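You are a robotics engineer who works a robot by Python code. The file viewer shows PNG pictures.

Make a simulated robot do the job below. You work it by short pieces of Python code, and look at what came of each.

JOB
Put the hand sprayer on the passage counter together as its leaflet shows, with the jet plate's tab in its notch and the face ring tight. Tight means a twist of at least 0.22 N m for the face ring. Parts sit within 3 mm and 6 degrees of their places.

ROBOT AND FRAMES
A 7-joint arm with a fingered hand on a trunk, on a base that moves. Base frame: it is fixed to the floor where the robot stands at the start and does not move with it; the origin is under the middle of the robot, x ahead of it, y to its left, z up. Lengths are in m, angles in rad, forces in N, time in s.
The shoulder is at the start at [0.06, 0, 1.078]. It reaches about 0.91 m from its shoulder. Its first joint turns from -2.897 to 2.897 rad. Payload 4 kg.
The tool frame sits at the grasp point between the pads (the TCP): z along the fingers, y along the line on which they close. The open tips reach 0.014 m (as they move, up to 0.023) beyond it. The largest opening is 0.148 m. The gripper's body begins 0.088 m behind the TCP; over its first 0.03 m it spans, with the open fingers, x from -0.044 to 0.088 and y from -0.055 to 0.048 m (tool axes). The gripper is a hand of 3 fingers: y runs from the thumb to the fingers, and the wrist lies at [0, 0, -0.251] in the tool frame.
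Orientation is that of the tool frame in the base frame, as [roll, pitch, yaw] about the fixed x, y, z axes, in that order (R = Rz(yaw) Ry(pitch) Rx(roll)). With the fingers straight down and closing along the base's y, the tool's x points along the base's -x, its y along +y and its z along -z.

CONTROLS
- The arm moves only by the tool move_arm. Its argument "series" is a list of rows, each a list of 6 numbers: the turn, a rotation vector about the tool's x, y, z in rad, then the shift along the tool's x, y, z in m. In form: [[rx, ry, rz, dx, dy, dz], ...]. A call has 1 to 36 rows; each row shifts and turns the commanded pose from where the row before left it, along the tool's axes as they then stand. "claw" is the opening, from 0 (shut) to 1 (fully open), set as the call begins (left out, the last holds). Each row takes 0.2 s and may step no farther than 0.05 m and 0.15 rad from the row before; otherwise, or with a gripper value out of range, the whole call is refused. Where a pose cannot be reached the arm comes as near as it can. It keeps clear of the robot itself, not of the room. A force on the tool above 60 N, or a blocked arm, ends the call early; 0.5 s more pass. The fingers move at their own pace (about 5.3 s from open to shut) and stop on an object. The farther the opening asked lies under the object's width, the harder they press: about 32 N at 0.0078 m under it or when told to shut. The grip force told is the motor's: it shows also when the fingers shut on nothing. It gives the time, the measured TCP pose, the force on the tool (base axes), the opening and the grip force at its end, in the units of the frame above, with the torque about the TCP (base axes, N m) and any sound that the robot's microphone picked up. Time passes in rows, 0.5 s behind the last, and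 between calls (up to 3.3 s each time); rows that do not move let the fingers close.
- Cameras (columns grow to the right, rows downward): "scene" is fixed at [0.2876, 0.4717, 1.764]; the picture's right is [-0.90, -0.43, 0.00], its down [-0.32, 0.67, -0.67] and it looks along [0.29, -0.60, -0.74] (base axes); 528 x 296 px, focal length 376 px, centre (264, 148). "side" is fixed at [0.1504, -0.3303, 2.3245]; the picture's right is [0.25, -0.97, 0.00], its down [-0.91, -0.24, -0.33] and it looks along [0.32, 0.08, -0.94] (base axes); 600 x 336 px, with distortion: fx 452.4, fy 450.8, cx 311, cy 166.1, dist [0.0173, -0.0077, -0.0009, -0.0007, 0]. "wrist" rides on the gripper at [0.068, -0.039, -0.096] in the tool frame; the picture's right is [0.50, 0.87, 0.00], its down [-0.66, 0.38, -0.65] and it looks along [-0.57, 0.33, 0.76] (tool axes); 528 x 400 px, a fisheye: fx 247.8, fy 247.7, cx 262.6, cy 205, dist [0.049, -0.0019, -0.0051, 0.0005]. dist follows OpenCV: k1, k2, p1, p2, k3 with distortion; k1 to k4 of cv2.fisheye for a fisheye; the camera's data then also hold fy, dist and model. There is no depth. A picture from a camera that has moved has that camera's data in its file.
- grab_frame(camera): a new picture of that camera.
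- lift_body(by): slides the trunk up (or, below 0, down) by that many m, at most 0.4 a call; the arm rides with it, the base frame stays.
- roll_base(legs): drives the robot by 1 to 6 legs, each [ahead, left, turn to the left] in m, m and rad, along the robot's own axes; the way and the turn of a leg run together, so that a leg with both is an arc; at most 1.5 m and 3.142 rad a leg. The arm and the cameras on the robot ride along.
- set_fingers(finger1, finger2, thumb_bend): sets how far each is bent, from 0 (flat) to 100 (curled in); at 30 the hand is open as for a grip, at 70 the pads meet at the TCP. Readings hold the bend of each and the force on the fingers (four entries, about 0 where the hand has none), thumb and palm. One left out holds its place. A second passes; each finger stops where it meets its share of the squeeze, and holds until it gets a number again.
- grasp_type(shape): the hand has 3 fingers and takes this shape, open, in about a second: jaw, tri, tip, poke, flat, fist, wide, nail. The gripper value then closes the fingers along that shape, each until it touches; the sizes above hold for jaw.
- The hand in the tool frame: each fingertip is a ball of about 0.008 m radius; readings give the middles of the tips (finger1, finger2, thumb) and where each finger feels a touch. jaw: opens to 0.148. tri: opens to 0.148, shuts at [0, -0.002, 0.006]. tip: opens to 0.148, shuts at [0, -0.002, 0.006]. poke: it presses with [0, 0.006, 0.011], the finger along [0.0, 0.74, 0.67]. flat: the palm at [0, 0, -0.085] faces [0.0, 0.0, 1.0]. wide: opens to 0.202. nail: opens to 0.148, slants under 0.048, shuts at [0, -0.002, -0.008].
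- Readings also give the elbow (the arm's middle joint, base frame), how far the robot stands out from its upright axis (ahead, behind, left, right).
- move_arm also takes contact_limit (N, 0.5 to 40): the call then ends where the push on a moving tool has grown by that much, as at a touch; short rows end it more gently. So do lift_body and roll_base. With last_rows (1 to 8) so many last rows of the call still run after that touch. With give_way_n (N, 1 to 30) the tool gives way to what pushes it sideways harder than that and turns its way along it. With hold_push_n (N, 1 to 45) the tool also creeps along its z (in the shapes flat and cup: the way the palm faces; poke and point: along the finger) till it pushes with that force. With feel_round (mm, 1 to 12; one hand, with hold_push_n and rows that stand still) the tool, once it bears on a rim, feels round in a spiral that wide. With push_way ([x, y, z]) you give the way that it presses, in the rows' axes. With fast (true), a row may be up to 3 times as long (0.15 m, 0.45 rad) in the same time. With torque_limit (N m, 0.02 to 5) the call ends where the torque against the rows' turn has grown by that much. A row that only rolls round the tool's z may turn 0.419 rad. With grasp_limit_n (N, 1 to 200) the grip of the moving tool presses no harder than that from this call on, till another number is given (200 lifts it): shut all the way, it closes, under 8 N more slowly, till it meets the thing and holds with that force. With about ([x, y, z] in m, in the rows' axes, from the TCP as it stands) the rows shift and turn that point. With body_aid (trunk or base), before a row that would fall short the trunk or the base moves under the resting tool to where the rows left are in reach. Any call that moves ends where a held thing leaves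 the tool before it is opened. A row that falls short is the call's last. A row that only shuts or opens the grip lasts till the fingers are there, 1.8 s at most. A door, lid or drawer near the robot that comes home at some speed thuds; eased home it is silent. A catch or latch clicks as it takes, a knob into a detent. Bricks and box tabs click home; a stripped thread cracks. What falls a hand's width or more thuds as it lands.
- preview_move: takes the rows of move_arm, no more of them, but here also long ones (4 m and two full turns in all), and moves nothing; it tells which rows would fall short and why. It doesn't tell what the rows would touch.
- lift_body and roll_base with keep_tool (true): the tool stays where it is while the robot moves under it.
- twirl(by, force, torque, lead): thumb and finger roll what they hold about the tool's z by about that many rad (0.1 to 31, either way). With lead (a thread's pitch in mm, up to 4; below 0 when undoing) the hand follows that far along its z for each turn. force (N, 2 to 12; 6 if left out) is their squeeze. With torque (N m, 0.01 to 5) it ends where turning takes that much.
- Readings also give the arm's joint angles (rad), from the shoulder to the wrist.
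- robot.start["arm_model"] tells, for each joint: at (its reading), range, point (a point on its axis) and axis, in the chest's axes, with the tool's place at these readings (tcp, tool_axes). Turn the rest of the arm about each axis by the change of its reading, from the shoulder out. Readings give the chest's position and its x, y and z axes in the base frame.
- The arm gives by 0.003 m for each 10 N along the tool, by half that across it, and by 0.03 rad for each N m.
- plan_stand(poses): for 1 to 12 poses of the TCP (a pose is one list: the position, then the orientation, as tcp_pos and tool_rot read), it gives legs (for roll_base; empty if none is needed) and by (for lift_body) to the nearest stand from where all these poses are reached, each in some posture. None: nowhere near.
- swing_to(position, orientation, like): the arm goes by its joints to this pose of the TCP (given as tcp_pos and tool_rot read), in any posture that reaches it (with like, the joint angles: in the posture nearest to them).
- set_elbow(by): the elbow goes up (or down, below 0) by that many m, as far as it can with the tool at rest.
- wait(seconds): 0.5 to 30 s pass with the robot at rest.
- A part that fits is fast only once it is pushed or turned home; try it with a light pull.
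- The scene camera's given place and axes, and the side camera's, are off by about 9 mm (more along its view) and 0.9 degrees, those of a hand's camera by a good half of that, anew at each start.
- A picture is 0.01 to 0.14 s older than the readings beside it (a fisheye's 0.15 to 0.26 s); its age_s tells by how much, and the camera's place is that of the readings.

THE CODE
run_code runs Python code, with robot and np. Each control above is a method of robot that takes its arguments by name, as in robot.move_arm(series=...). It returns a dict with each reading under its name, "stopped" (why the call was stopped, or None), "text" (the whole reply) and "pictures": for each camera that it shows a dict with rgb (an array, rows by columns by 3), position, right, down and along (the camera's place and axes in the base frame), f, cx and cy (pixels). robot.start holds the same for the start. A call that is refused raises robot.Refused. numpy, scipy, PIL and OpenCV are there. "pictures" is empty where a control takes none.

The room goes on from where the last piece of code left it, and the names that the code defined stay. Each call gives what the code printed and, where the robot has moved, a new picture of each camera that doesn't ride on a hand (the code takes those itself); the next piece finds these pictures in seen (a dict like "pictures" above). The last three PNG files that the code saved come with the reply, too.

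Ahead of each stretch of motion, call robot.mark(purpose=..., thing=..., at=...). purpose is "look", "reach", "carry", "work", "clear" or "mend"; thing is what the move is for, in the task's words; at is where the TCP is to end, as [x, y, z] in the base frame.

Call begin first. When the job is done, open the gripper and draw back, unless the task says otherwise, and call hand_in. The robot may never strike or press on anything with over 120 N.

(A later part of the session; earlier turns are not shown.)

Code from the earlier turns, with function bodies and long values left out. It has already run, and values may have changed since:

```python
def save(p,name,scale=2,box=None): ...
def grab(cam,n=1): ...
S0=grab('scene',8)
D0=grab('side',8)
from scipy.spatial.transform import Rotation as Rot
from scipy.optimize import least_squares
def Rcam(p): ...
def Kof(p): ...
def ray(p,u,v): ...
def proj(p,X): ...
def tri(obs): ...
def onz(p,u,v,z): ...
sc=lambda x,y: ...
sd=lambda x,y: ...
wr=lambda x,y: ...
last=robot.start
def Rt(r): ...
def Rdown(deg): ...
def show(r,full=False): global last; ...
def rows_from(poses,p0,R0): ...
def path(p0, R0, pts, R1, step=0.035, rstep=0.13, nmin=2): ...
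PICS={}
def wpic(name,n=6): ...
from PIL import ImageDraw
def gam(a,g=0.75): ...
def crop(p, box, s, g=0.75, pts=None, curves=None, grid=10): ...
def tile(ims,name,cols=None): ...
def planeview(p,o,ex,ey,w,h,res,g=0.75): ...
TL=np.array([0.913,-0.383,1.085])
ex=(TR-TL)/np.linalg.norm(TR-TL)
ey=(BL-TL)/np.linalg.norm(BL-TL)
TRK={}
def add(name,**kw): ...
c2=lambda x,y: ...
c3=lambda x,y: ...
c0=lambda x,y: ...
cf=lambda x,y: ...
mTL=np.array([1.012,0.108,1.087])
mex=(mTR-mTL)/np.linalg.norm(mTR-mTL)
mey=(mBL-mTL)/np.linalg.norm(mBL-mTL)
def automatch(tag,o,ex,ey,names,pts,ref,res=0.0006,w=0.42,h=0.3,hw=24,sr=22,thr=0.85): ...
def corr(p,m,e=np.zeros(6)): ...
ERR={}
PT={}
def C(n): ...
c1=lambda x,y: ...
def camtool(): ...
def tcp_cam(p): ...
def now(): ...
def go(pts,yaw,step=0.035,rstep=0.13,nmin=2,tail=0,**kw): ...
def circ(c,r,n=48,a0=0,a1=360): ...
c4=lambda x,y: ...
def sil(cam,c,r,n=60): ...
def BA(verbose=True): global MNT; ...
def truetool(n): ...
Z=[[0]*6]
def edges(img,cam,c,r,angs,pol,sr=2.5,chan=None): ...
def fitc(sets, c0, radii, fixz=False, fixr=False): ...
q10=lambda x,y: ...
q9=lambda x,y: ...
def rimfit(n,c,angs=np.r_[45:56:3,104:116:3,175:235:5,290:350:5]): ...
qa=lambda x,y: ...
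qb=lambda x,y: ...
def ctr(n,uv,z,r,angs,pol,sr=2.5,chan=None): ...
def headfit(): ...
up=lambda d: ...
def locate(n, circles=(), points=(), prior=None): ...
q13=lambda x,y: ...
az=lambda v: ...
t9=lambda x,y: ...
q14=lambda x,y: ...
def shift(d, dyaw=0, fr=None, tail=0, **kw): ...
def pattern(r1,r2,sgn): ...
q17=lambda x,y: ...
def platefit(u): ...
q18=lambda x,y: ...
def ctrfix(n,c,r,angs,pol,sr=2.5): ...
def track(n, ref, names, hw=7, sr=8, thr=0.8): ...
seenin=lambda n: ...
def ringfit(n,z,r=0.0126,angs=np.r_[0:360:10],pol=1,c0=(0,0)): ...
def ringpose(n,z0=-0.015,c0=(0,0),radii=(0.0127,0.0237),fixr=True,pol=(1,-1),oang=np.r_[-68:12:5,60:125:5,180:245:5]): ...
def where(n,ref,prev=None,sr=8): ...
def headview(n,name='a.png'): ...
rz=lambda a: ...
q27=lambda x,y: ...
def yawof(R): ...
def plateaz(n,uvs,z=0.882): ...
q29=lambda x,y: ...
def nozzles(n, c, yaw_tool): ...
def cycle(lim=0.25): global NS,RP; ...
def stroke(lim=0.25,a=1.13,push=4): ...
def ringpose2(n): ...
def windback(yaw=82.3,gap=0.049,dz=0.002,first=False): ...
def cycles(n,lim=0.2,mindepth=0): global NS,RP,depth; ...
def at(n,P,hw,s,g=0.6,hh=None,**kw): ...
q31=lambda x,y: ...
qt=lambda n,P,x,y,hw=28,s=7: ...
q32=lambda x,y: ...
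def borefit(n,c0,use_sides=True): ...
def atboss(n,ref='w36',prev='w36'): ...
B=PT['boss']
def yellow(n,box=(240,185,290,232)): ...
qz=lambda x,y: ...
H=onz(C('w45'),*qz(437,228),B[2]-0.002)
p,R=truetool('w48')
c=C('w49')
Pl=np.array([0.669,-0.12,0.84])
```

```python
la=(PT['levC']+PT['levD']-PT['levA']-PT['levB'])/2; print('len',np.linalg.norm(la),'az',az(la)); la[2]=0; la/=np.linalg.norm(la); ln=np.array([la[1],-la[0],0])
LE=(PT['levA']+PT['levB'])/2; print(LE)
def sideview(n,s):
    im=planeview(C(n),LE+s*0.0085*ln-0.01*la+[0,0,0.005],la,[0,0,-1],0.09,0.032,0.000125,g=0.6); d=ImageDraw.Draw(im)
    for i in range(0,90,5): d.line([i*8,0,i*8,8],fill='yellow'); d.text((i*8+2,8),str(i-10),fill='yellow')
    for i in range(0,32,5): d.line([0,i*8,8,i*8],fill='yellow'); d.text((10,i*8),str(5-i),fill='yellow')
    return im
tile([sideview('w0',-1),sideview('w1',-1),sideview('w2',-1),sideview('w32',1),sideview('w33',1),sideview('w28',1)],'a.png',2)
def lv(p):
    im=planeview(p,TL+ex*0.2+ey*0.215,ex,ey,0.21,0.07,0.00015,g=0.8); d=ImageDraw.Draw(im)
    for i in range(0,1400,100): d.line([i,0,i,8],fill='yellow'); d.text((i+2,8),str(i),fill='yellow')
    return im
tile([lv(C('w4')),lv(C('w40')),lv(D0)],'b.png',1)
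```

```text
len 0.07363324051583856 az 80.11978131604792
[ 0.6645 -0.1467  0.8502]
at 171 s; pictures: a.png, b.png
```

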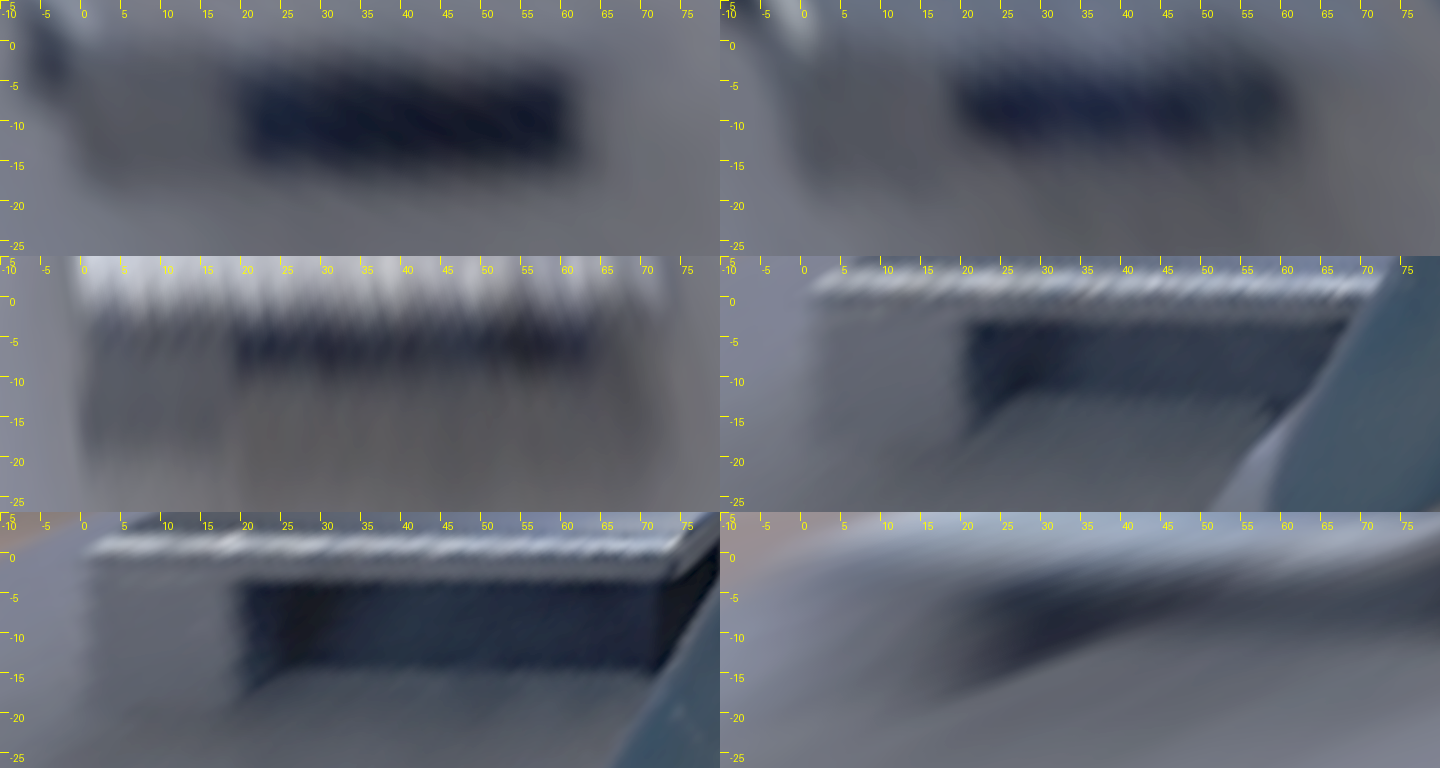

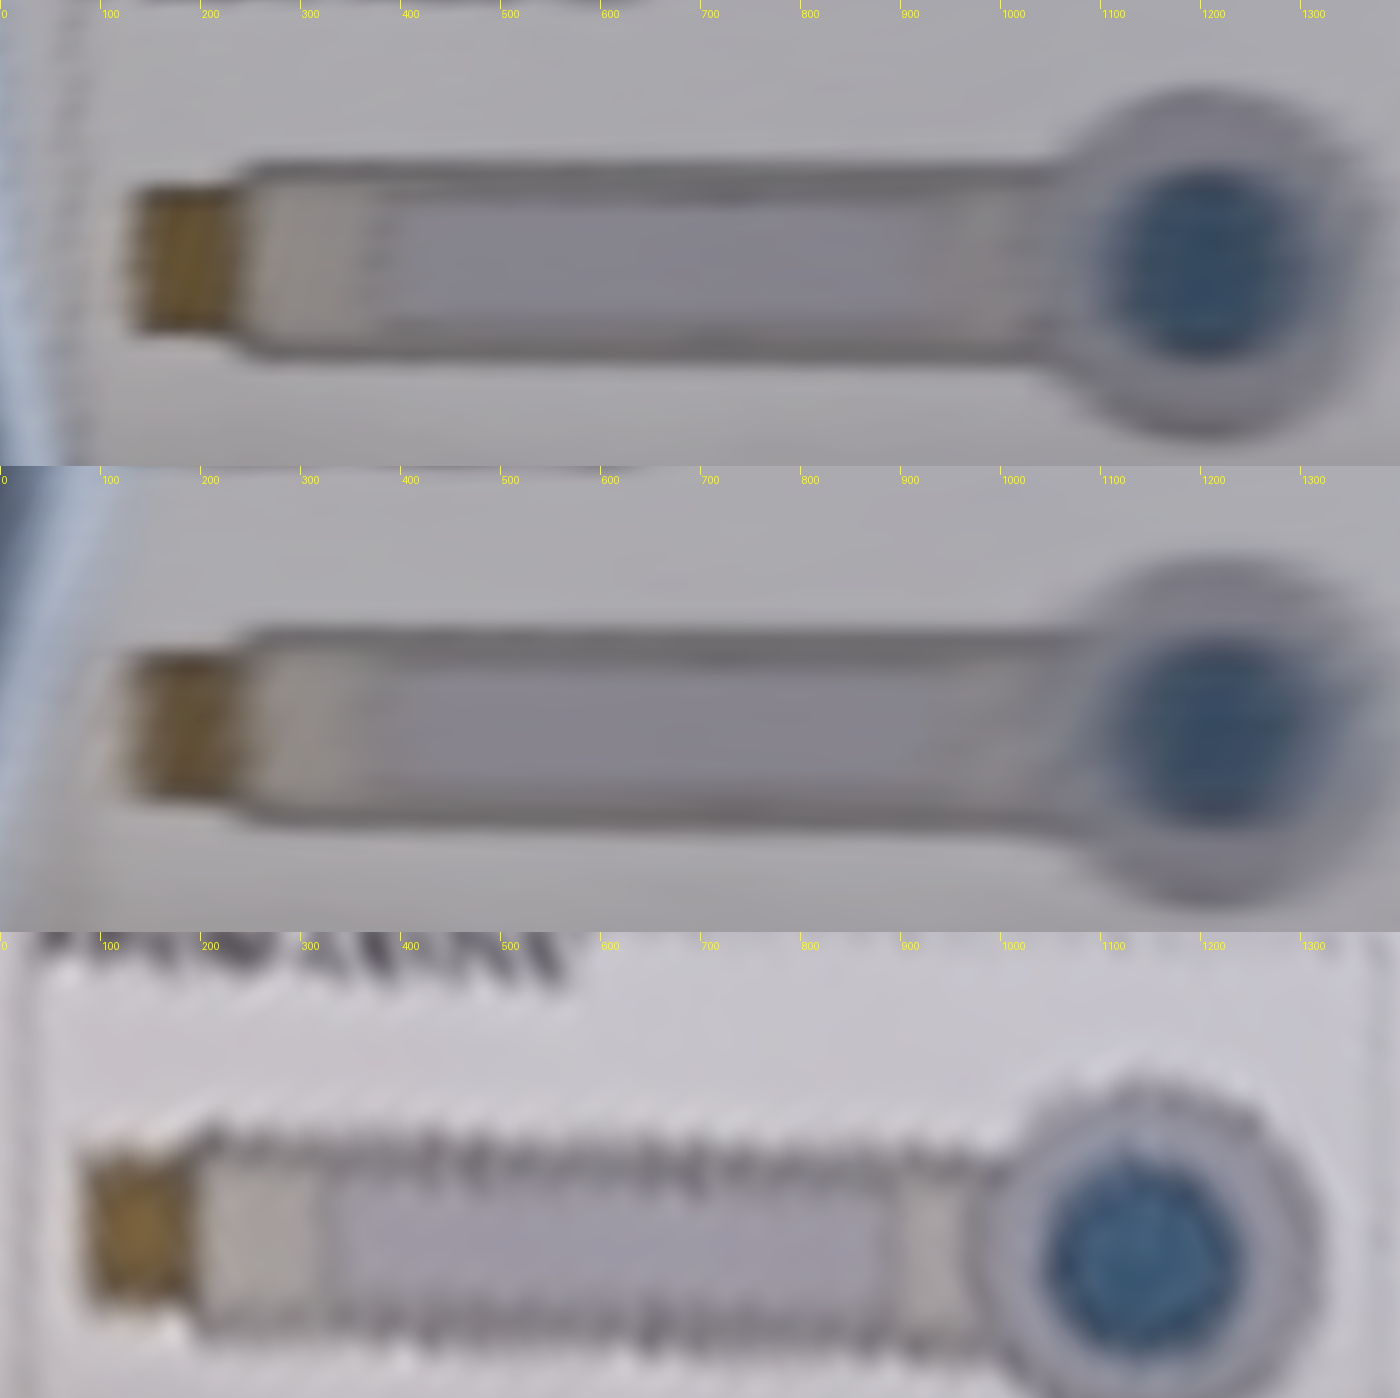

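```python
GS=0.024; GY=-0.0043
G=LE+GS*la-GY*ln; G[2]=0.8425
robot.mark(purpose='reach',thing='trigger lever',at=[float(x) for x in G])
go([[0.735,0.12,0.935],[G[0],G[1],0.94],[G[0],G[1],0.862]],80.1,step=0.042,tail=2,claw=0.044/0.148)
wpic('w50'); ERR['w50']=np.zeros(6); c=C('w50')
crop(PICS['w50'],(0,0,528,400),3,grid=50,curves=[proj(c,[PT[k] for k in PT if '_' not in k])]).save('a.png')
crop(PICS['w50'],(200,110,340,240),7,g=0.6).save('b.png')
```

```text
t 174.0 stop None | pos [0.6713, -0.1241, 0.8613] yaw 79.8 z [-0.001  0.    -1.   ] | F [0.1, -0.5, -0.3] M [0.02, 0.01, 0.02] | gap 0.0461 gf 0.0 [0.0, 0.0, 0.0, 0.0, 0.0, 0.0]
   tips [[0.0264, 0.0149, -0.0083], [-0.0265, 0.0152, -0.0087], [-0.0005, -0.0292, -0.0086]] bend [62.0, 62.0, 51.0] q [0.223, 0.497, -0.108, 2.037, 0.087, 0.611, -0.208] {'mean force': [-0.07, 0.21, -0.27], "joints allow a turn about the tool's z of": [4.014, -3.84]}
at 174 s; pictures: scene, side, a.png, b.png
```

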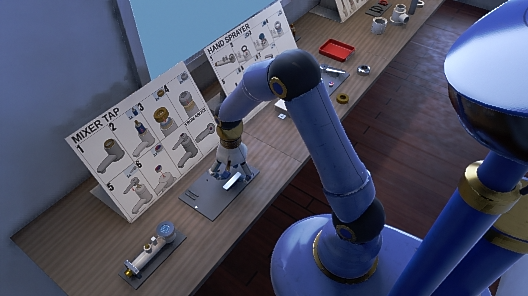

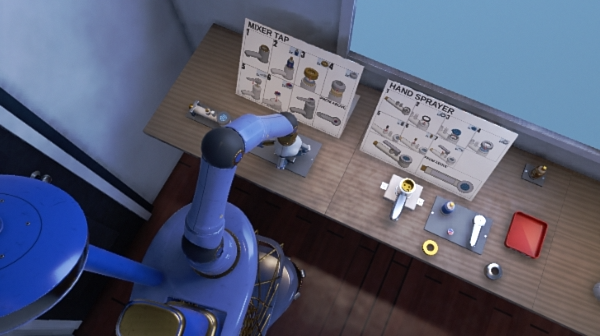

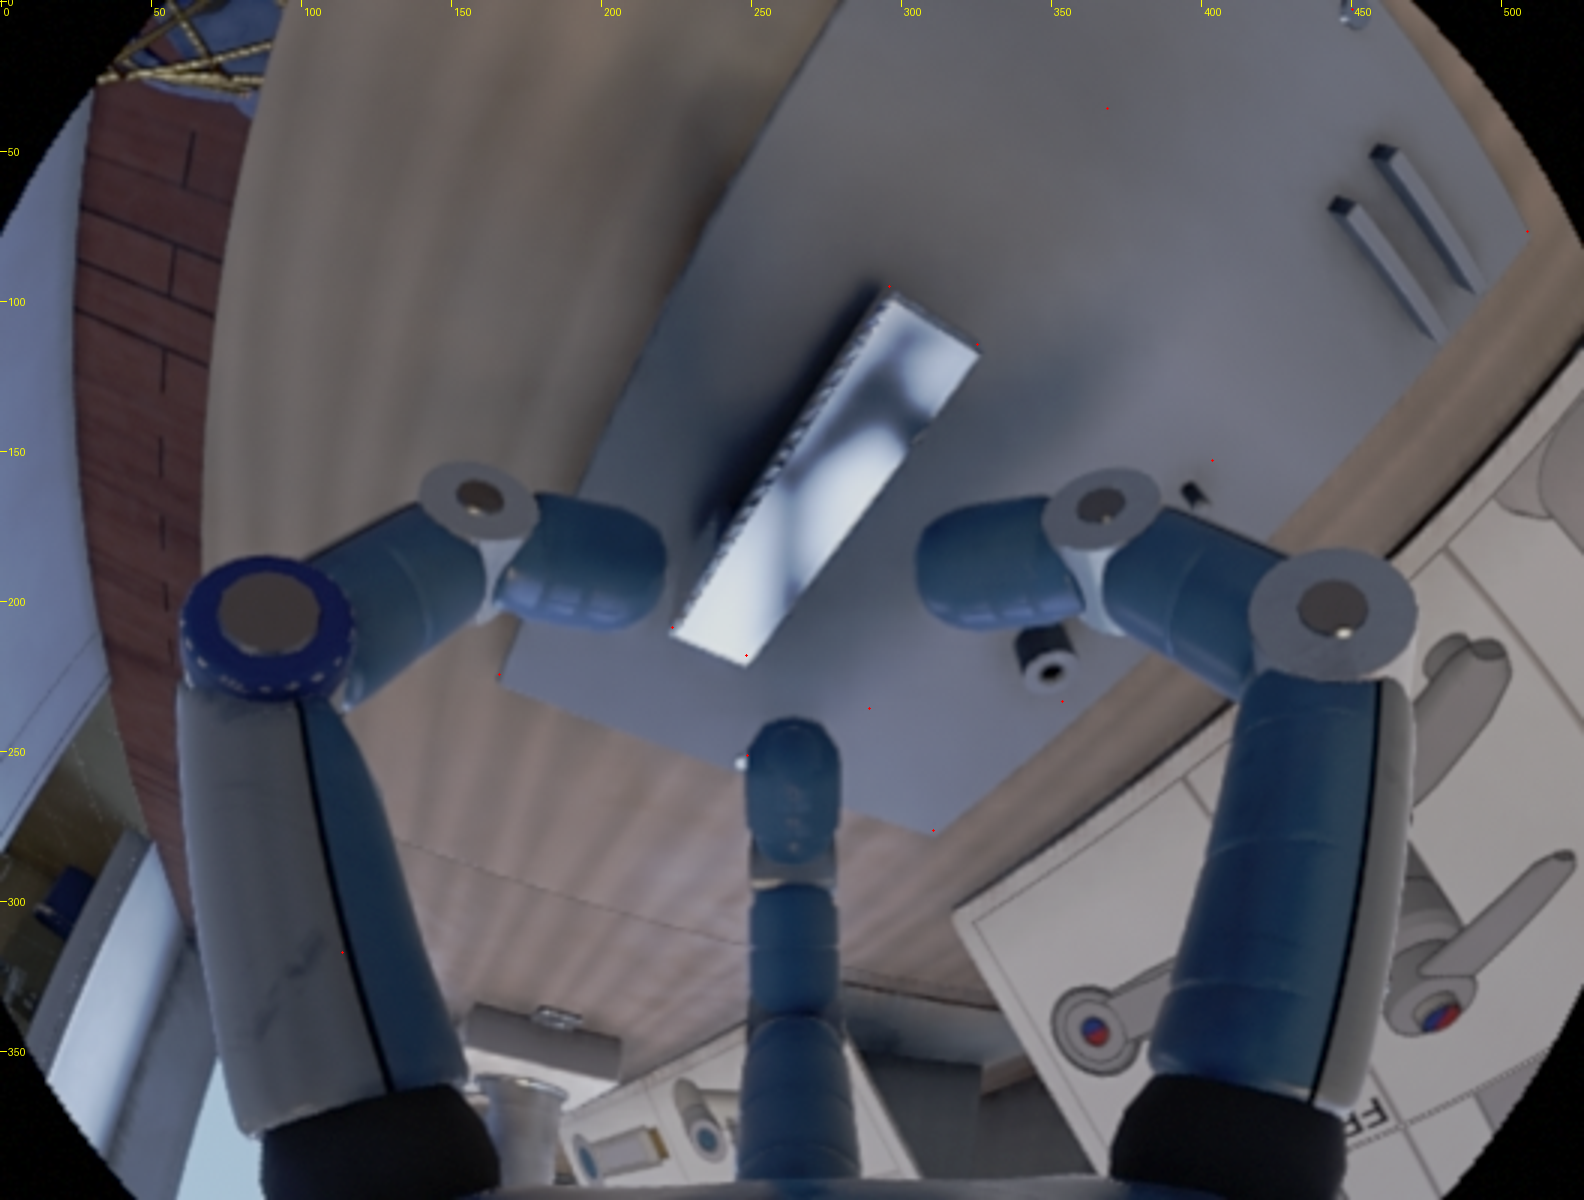

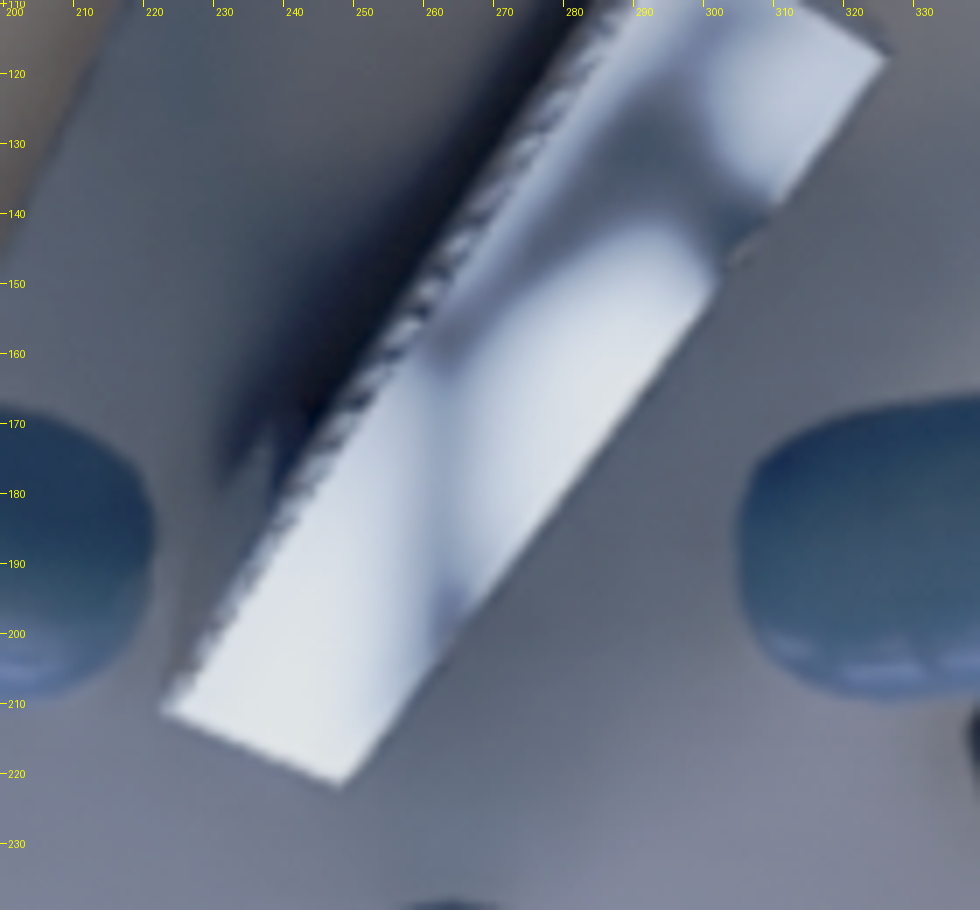

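```python
q50=lambda x,y:(200+x/7-.5,110+y/7-.5)
for k,u in dict(trayB=c4(496,680),trayA=c4(933,833),trayD=c4(1531,233),levB=q50(341,789),levA=q50(159,711),levD=q50(889,61),levC=c4(888,293)).items(): add(k,w50=u)
automatch('m1',mTL,mex,mey,['w1','w50'],[(645,380),(472,310),(400,335)],'w1')
automatch('s2',TL,ex,ey,['w2','w50'],[(268,402)],'w2',hw=20)
automatch('s1',TL,ex,ey,['w1','w4','w40','w50'],[(385,412)],'w1',hw=20)
BA(False); ct=camtool(); B=PT['boss']
for k in ('levA','levB','levC','levD'): print(k,PT[k],onz(C('w50'),*TRK[k]['w50'],0.8505))
LC=np.array([onz(C('w50'),*TRK[k]['w50'],0.8505) for k in ('levA','levB','levC','levD')])
LE=LC[:2].mean(0); la=LC[2:].mean(0)-LE; print(np.linalg.norm(la),az(la),np.linalg.norm(LC[0]-LC[1]),np.linalg.norm(LC[2]-LC[3])); la/=np.linalg.norm(la); ln=np.array([la[1],-la[0],0])
G=LE+GS*la-GY*ln; G[2]=0.8425
p,R=truetool('w50'); print(p,yawof(R),G)
shift(G-p,dyaw=az(la)-yawof(R),step=0.008,tail=2,claw=0.038/0.148)
wpic('w51'); ERR['w51']=ERR['w50']
locate('w51',[],track('w51','w50',seenin('w50')))
p,R=truetool('w51'); print(p,(LC-p)@R)
crop(PICS['w51'],(170,90,370,290),5,g=0.6,grid=20,pts=proj(C('w51'),LC)).save('b.png')
```

```text
m1 645 380 ['w1', 'w50']; m1 472 310 ['w1', 'w50']; s2 268 402 ['w2', 'w50']; s1 385 412 ['w1', 'w4', 'w40', 'w50']; 
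mount [-0.0005 -0.0011  0.0017  0.0062  0.0068  0.0041] sd [0.0003 0.0003 0.0004 0.0009 0.0012 0.0013]
levA [ 0.6565 -0.1454  0.8504] [ 0.6562 -0.1452  0.8505]
levB [ 0.6724 -0.148   0.8504] [ 0.6728 -0.1487  0.8505]
levC [ 0.6691 -0.0726  0.8502] [ 0.669  -0.0726  0.8505]
levD [ 0.6852 -0.0758  0.8505] [ 0.6857 -0.0762  0.8505]
0.07368466190108353 79.9277749481711 0.016951317533953965 0.0171364319697517
[ 0.673  -0.1233  0.8602] 79.85070026194558 [ 0.6729 -0.1241  0.8425]
t 175.3 stop None | pos [0.6719, -0.1252, 0.8451] yaw 79.9 z [ 0.001 -0.002 -1.   ] | F [-0.9, -1.0, -0.4] M [-0.02, 0.03, 0.04] | gap 0.0372 gf 0.1 [0.0, 0.0, 0.1, 0.0, 0.0, 0.0]
   tips [[0.0233, 0.0134, -0.0079], [-0.0228, 0.0137, -0.0084], [0.0001, -0.0271, -0.0089]] bend [64.0, 64.0, 53.0] q [0.232, 0.534, -0.103, 2.04, 0.093, 0.571, -0.216] {'mean force': [-0.32, 0.12, -0.12], "joints allow a turn about the tool's z of": [4.014, -3.84]}
tracked 10 of 11
w51 err [ 0.0018  0.0006  0.0004 -0.0003 -0.0009  0.0005] rms 1.27 []
[ 0.6732 -0.1248  0.8449] [[-0.0231 -0.0131 -0.0056]
 [-0.0236  0.0038 -0.0055]
 [ 0.0506 -0.0133 -0.0057]
 [ 0.05    0.0039 -0.0057]]
at 175 s; pictures: scene, side, b.png
```

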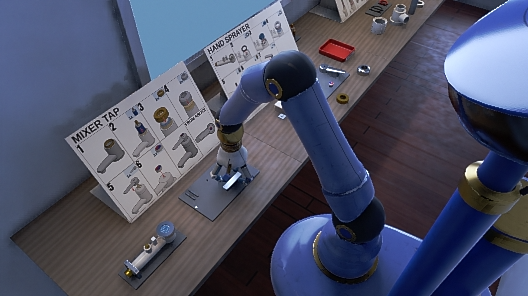

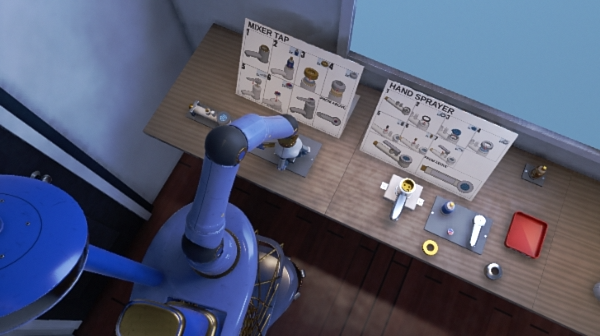

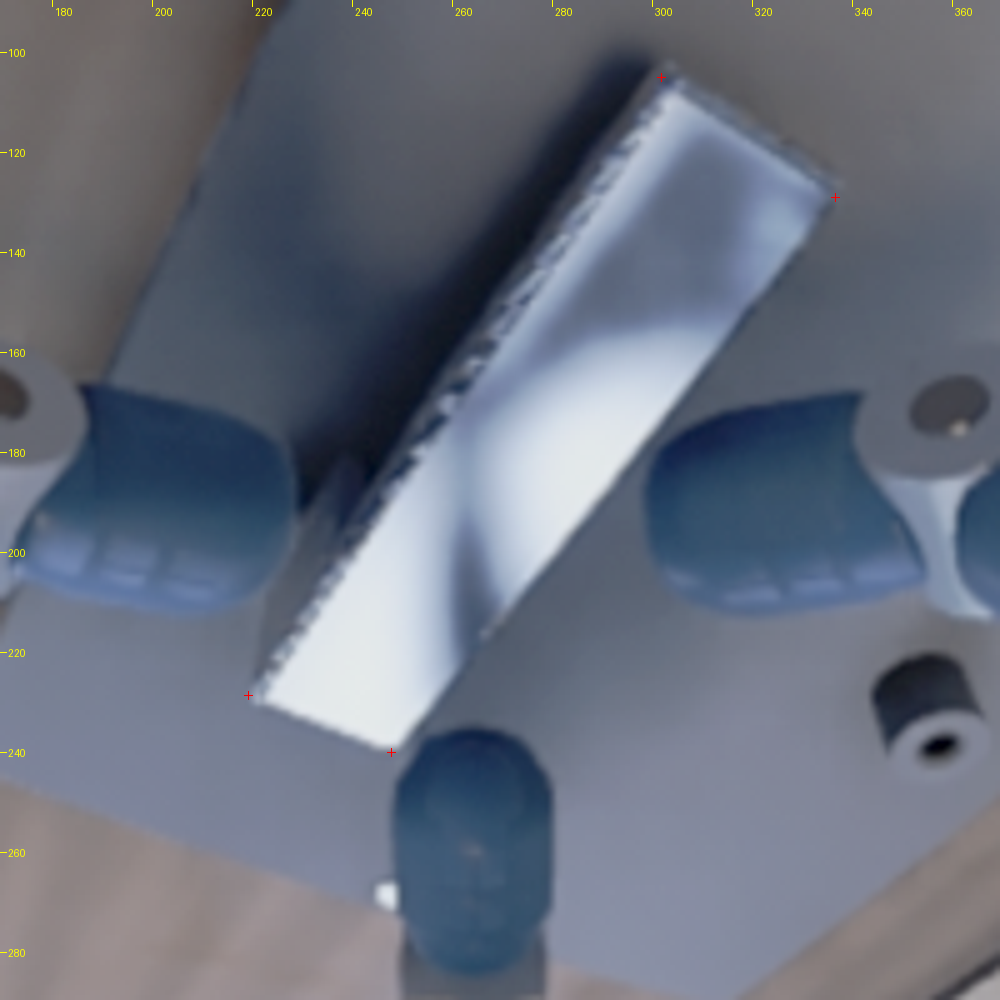

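```python
show(robot.move_arm(series=[[0,0,0,0,0.0004,0.0026]]))
show(robot.move_arm(series=Z*3,claw=0,grasp_limit_n=12)); wpic('w52'); ERR['w52']=ERR['w51']
locate('w52',[],track('w52','w50',[k for k in seenin('w50') if 'lev' not in k]))
p,R=truetool('w52'); print(p,(LC-p)@R)
crop(PICS['w52'],(190,90,360,270),6,g=0.6,grid=10,pts=proj(C('w52'),LC)).save('b.png')
```

```text
t 175.8 stop None | pos [0.6726, -0.1248, 0.8423] yaw 79.9 z [ 0.001 -0.002 -1.   ] | F [0.4, -0.6, -0.2] M [0.01, -0.01, -0.05] | gap 0.0373 gf 0.1 [0.1, 0.1, 0.0, 0.0, 0.1, 0.0]
   tips [[0.0233, 0.0134, -0.0079], [-0.0228, 0.0137, -0.0084], [0.0001, -0.0271, -0.0089]] bend [64.0, 64.0, 53.0] q [0.232, 0.539, -0.101, 2.04, 0.093, 0.565, -0.216] {"joints allow a turn about the tool's z of": [4.014, -3.84]}
t 177.9 stop None | pos [0.6727, -0.1267, 0.8439] yaw 79.9 z [ 0.    -0.002 -1.   ] | F [-0.1, -0.2, 1.0] M [-0.01, 0.03, -0.04] | gap 0.0192 gf 12.0 [6.2, 6.3, 0.0, 0.0, 12.3, 0.1]
   tips [[0.0099, 0.0078, -0.0106], [-0.0118, 0.0089, -0.0096], [-0.0003, -0.0203, -0.0075]] bend [73.0, 73.0, 56.0] q [0.234, 0.539, -0.101, 2.037, 0.093, 0.567, -0.218] {'mean force': [0.02, 0.0, 0.46], 'touch': [[0.0104, 0.0029, -0.01], [-0.0083, 0.0019, -0.004], [0.0006, -0.0151, -0.0094]], "joints allow a turn about the tool's z of": [4.014, -3.84]}
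tracked 6 of 7
w52 err [-0.0003  0.0016 -0.0005 -0.0003 -0.0007 -0.0004] rms 0.63 []
[ 0.6733 -0.1244  0.8435] [[-0.0235 -0.0131 -0.007 ]
 [-0.024   0.0038 -0.007 ]
 [ 0.0502 -0.0133 -0.0072]
 [ 0.0496  0.0038 -0.0072]]
at 178 s; pictures: scene, side, b.png
```

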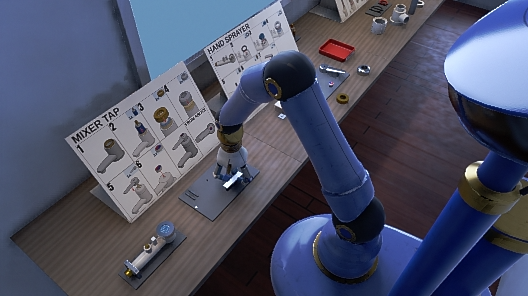

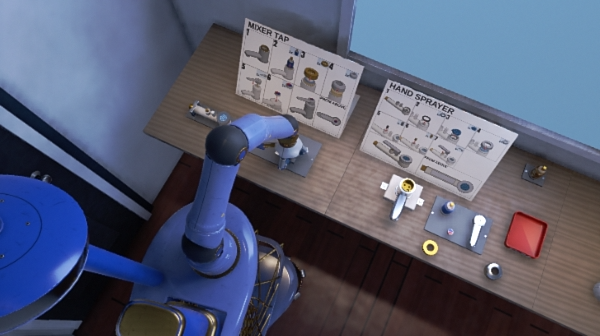

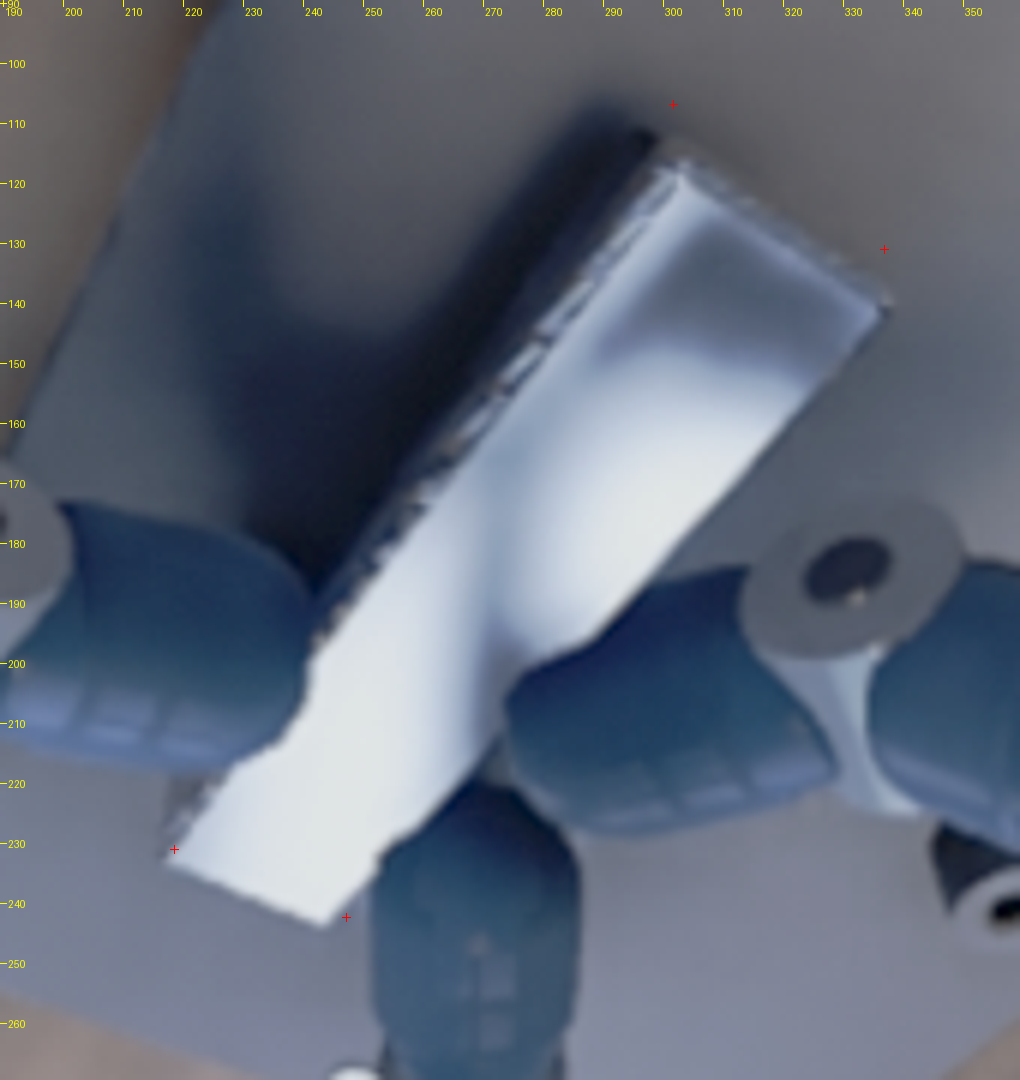

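```python
robot.mark(purpose='carry',thing='trigger lever onto the pivot post',at=[0.755,0.186,0.887])
show(robot.move_arm(series=[up(0.004),up(0.006),up(0.008),up(0.01),up(0.008),up(0.003)]+Z)); wpic('w53')
crop(PICS['w53'],(190,90,360,270),6,g=0.6,grid=10).save('b.png')
cs={'w51':[(220,229),(248,240),(302,106),(336,129)],'w53':[(218,232),(244,243),(302,117),(336,141)]}
tile([crop(PICS[n],(u-12,v-12,u+12,v+12),16,g=0.7,grid=5) for n in cs for u,v in cs[n]],'a.png',4)
S=grab('scene',6); u,v=proj(S,last['tcp_pos'])[0].round().astype(int); D=grab('side',6); u2,v2=proj(D,last['tcp_pos'])[0].round().astype(int)
tile([crop(S,(u-25,v-25,u+25,v+25),12),crop(D,(u2-25,v2-25,u2+25,v2+25),12)],'c.png')
```

```text
t 179.5 stop None | pos [0.6719, -0.1243, 0.8817] yaw 79.9 z [ 0.001 -0.002 -1.   ] | F [-0.1, -0.3, -0.4] M [0.03, 0.0, 0.0] | gap 0.0187 gf 11.8 [7.7, 7.7, 0.0, 0.0, 15.1, 0.0]
   tips [[0.0099, 0.0078, -0.0106], [-0.0107, 0.0087, -0.0098], [0.0, -0.0203, -0.0093]] bend [73.0, 73.0, 56.0] q [0.22, 0.45, -0.115, 2.028, 0.077, 0.663, -0.202] {'touch': [[0.0115, 0.0017, -0.0079], [-0.0087, 0.0019, -0.0032], [-0.0001, -0.0154, -0.0074]], "joints allow a turn about the tool's z of": [4.014, -3.84]}
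at 180 s; pictures: scene, side, b.png, a.png, c.png
```

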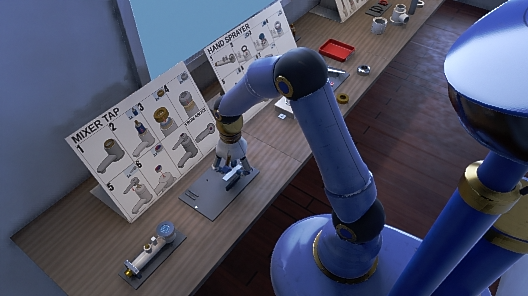

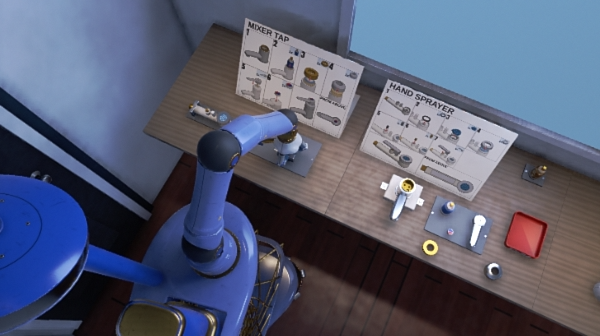

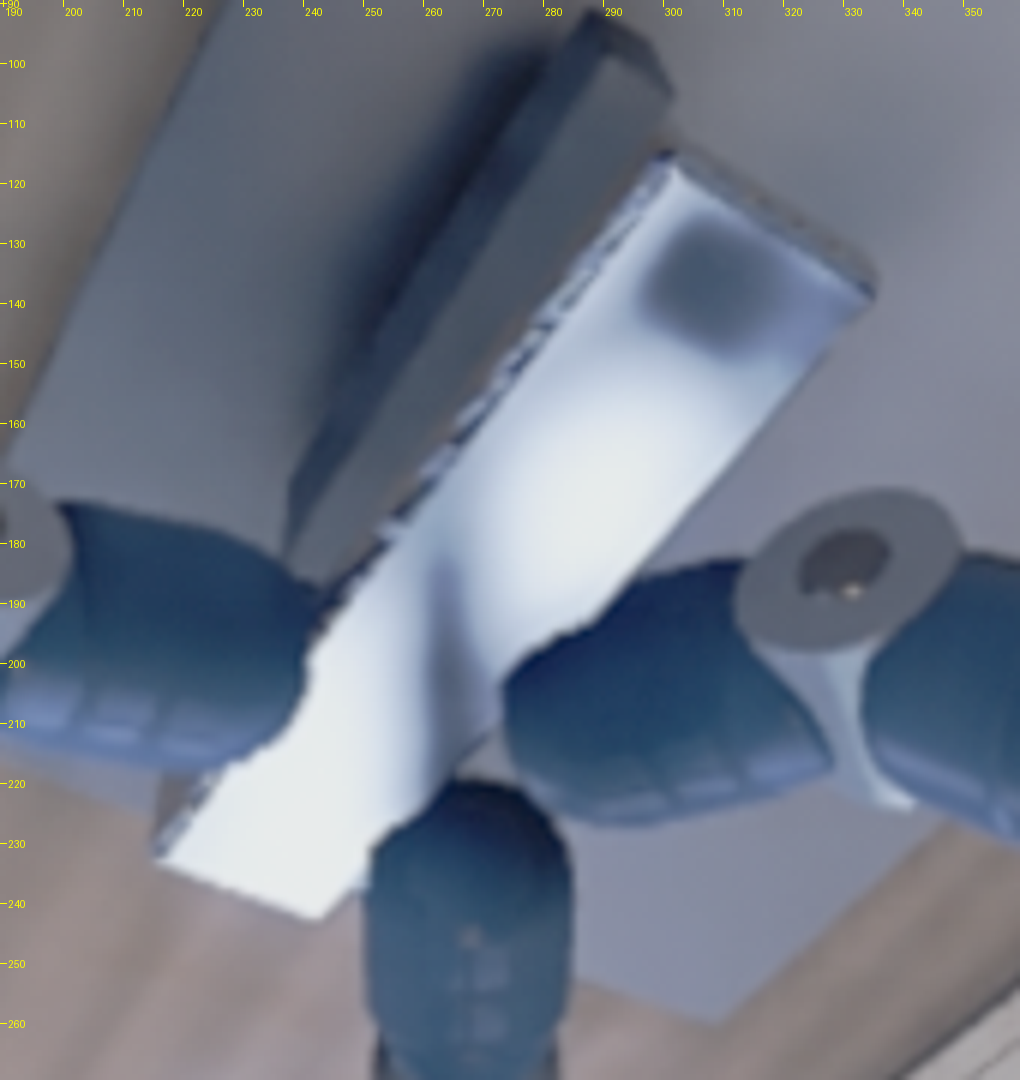

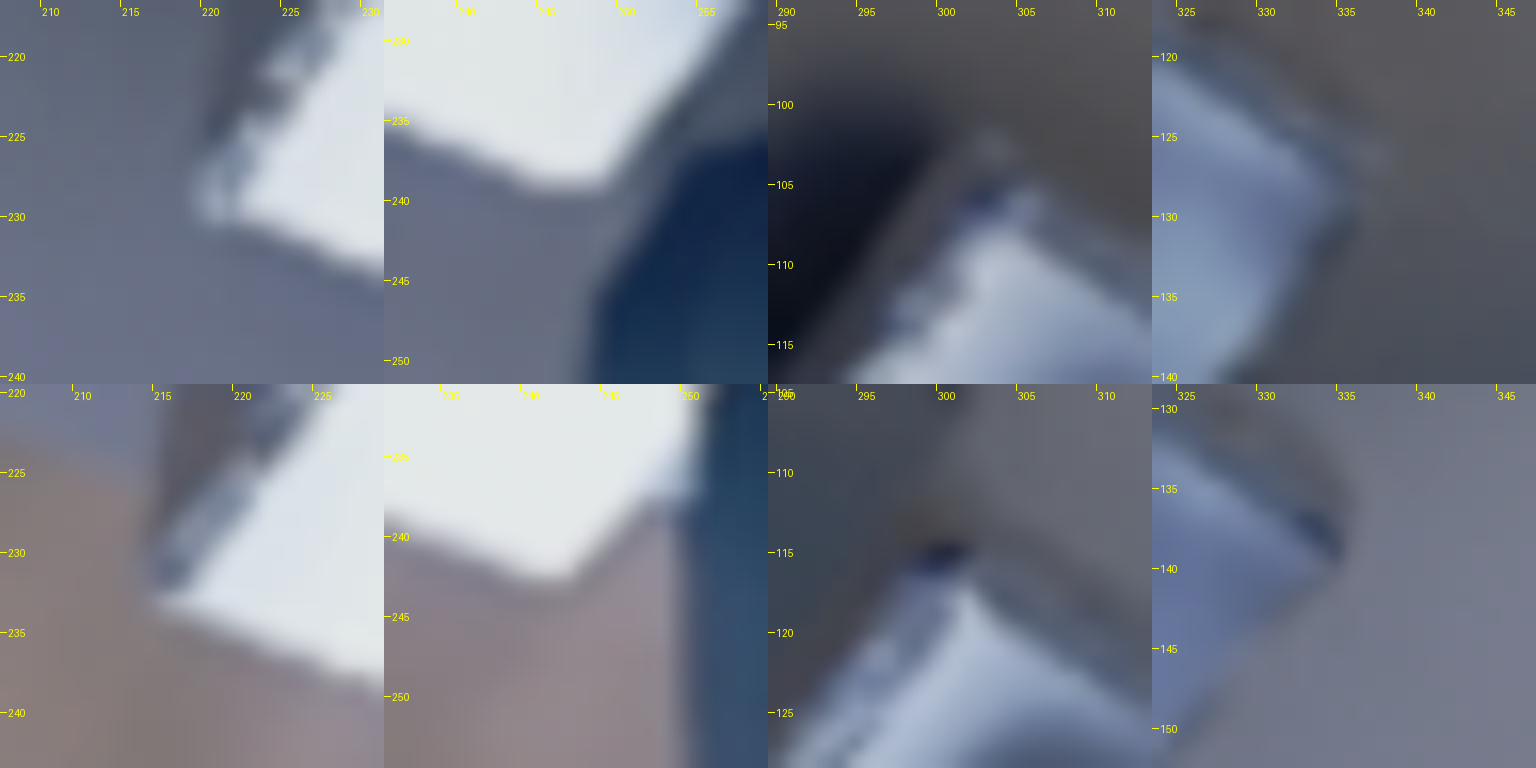

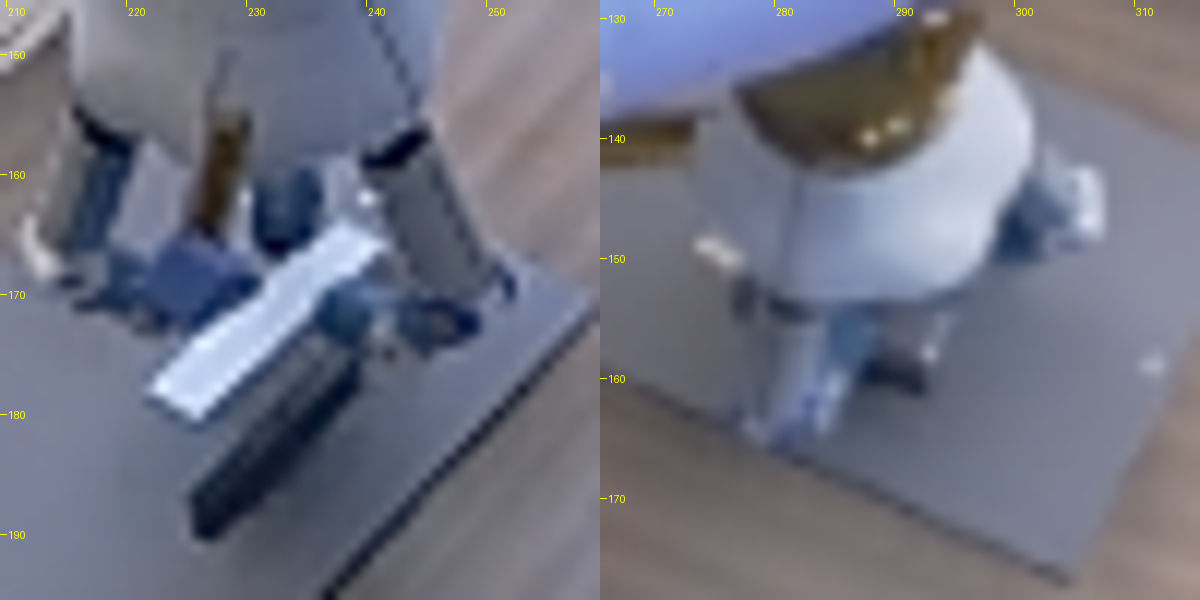

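```python
u51=np.array([(222.0,230.3),(248.3,240.2),(303.7,107.3),(335.7,129.6)]); u53=np.array([(216.2,233.5),(242.5,243.3),(301.7,116.3),(335.0,139.7)])
K=np.array([onz(C('w51'),*u,0.8508) for u in u51]); cen=K.mean(0); RL=Rdown(az(K[2:].mean(0)-K[:2].mean(0))); LM=(K-cen)@RL; print(cen,yawof(RL),LM)
# scene camera refined on known points
sp_={'trayA':(820,85),'trayB':(1048,213),'trayC':(718,565),'trayD':(478,403),'oring':(847,181),'plate':(728,412),'boss':(262,748),'screwR':(922,153),'screwL':(603,468)}
XS=np.array([PT[k] for k in sp_]+[PT['ring'],(PT['postA']+PT['postD'])/2]); US=np.array([(110+x/7-.5,140+y/7-.5) for x,y in sp_.values()]+[(285+(838-572)/13-.5,115+(772-550)/13-.5),(110+304/7-.5,140+692/7-.5)])
def scam(x):
    q=dict(S0); q['position']=S0['position']+x[:3]; q['right'],q['down'],q['along']=(Rcam(S0)@Rot.from_rotvec(x[3:]).as_matrix()).T; return q
s=least_squares(lambda x:np.r_[(proj(scam(x),XS)-US).ravel()/0.3,x[:3]/0.009,x[3:]/0.015],np.zeros(6),x_scale=0.001); SC=scam(s.x); print(s.x,np.sqrt((s.fun**2).mean()))
def leverfit(u,extra=None):
    def f(x):
        P=Rot.from_rotvec(x[3:]).apply(LM)+x[:3]
        o=[(proj(ct,P)-u).ravel()/0.35,x[3:]/0.12]
        if extra: o.append(extra(P))
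        return np.concatenate(o)
    s=least_squares(f,[0.012,-0.005,-0.01,0,0,0],x_scale=0.001); sdv=np.sqrt(np.diag(np.linalg.inv(s.jac.T@s.jac)))
    print('lever centre',s.x[:3],'rot deg',np.degrees(s.x[3:]).round(1),'sd',sdv[:3],np.degrees(sdv[3:]).round(1),'rms %.2f'%np.sqrt((s.fun**2).mean())); return s.x
x=leverfit(u53); P=Rot.from_rotvec(x[3:]).apply(LM)+x[:3]; print(P)
ERR['w53']=ERR['w52']; locate('w53',[],track('w53','w50',[k for k in seenin('w50') if 'lev' not in k])); p,R=truetool('w53')
tile([crop(S,(215,158,250,190),20,pts=proj(SC,p+P@R.T),grid=5),crop(S0,(215,165,250,197),20,pts=proj(SC,K),grid=5)],'c.png')
```

```text
[ 0.6715 -0.1109  0.8508] 80.36428743283079 [[-0.0365 -0.0077 -0.    ]
 [-0.0367  0.0077  0.    ]
 [ 0.037  -0.0079 -0.    ]
 [ 0.0362  0.0079  0.    ]]
[-0.0113  0.0067  0.0093 -0.0002 -0.0018 -0.0044] 0.7381465184504512
lever centre [ 0.0115 -0.0057 -0.0103] rot deg [1.  3.9 0.6] sd [0.0003 0.0003 0.0006] [0.9 0.6 0.3] rms 0.21
[[-0.0248 -0.0138 -0.008 ]
 [-0.0251  0.0016 -0.0077]
 [ 0.0485 -0.0132 -0.0129]
 [ 0.0476  0.0027 -0.0126]]
tracked 6 of 7
w53 err [-0.      0.0012 -0.0004  0.0011  0.0008  0.0011] rms 0.45 []
at 180 s; pictures: c.png
```

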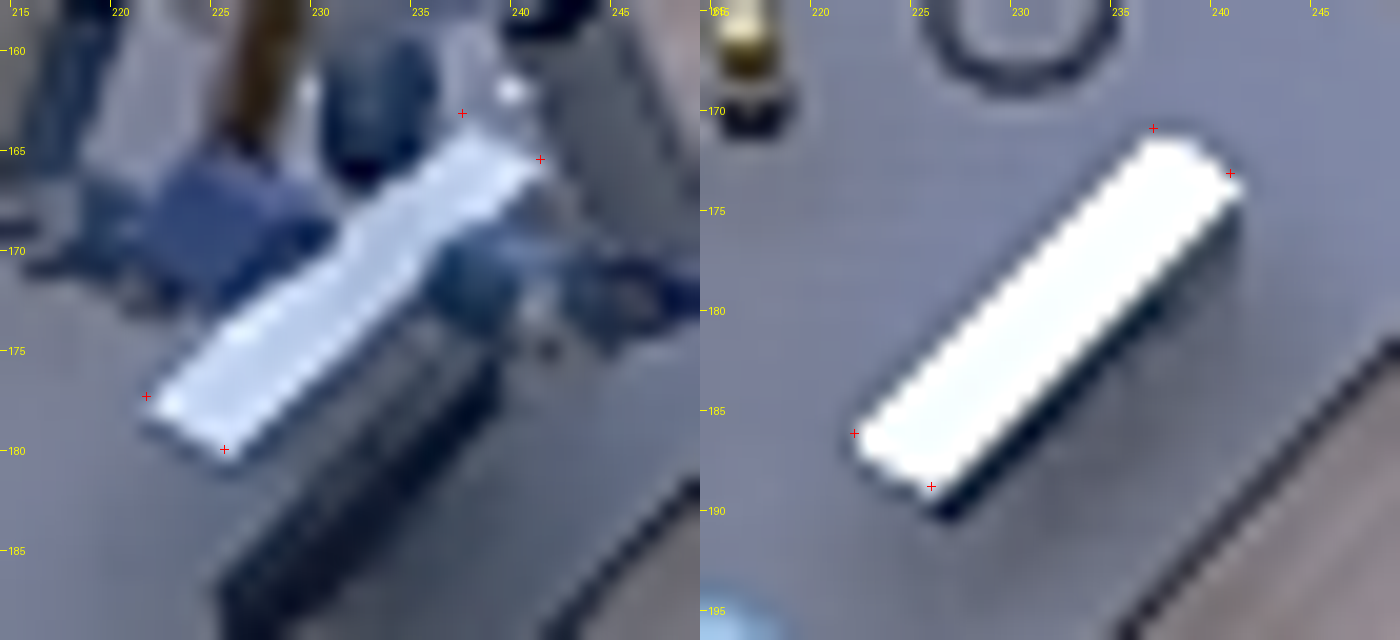

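```python
POST=sum(PT[k] for k in ('postA','postB','postC','postD'))/4; ba=B-PT['facering']; ba[2]=0; ba/=np.linalg.norm(ba); print(POST,az(ba),(POST-PT['facering'])@ba)
LX=x; RLt=Rdown(az(ba)+0.2); PIV=np.array([-0.0366+0.0088,0,0])
def levertarget(ztop):
    Rt_=RLt@Rot.from_rotvec(LX[3:]).as_matrix().T
    cen=np.array([POST[0],POST[1],ztop])-RLt@PIV
    return cen-Rt_@LX[:3],Rt_
tgt,RT=levertarget(0.9135); print(tgt)
p0,R0=now()
ps=path(p0,R0,[[0.678,-0.09,0.95],[tgt[0],tgt[1],0.98],tgt+[0,0,0.012]],RT,0.04); ps+=[(tgt+[0,0,0.004],RT),(tgt,RT)]
show(robot.move_arm(series=rows_from(ps,p0,R0)+Z*3))
wpic('w54'); ERR['w54']=np.zeros(6); c=C('w54')
crop(PICS['w54'],(0,0,528,400),3,grid=50,curves=[proj(c,[PT[k] for k in PT if '_' not in k]),proj(c,circ(PT['facering'],0.0236))]).save('a.png')
cs=[(218,232),(244,243),(302,117),(336,141)]
tile([crop(PICS[n],(u-12,v-12,u+12,v+12),16,g=0.7,grid=5,pts=u53) for n in ('w53','w54') for u,v in cs],'b.png',4)
```

```text
[0.7465 0.171  0.8894] 79.85132479025744 0.041075400356362986
[0.7551 0.1854 0.9041]
t 182.8 stop None | pos [0.7532, 0.1844, 0.9046] yaw 80.7 z [ 0.005 -0.062 -0.998] | F [0.0, 0.4, -0.5] M [0.01, 0.0, 0.01] | gap 0.019 gf 12.5 [7.5, 8.1, 0.1, 0.0, 15.2, 0.0]
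   tips [[0.0099, 0.008, -0.0087], [-0.0121, 0.0081, -0.0099], [0.0, -0.0203, -0.0093]] bend [73.0, 72.0, 56.0] q [-0.414, 0.646, -0.023, 1.585, -0.058, 0.932, 0.599] {'mean force': [-0.3, -0.25, -0.54], 'touch': [[0.0097, 0.0032, -0.007], [-0.0097, 0.002, -0.0029], [-0.0006, -0.0155, -0.0078]], "joints allow a turn about the tool's z of": [3.142, -4.189]}
at 183 s; pictures: scene, side, a.png, b.png
```

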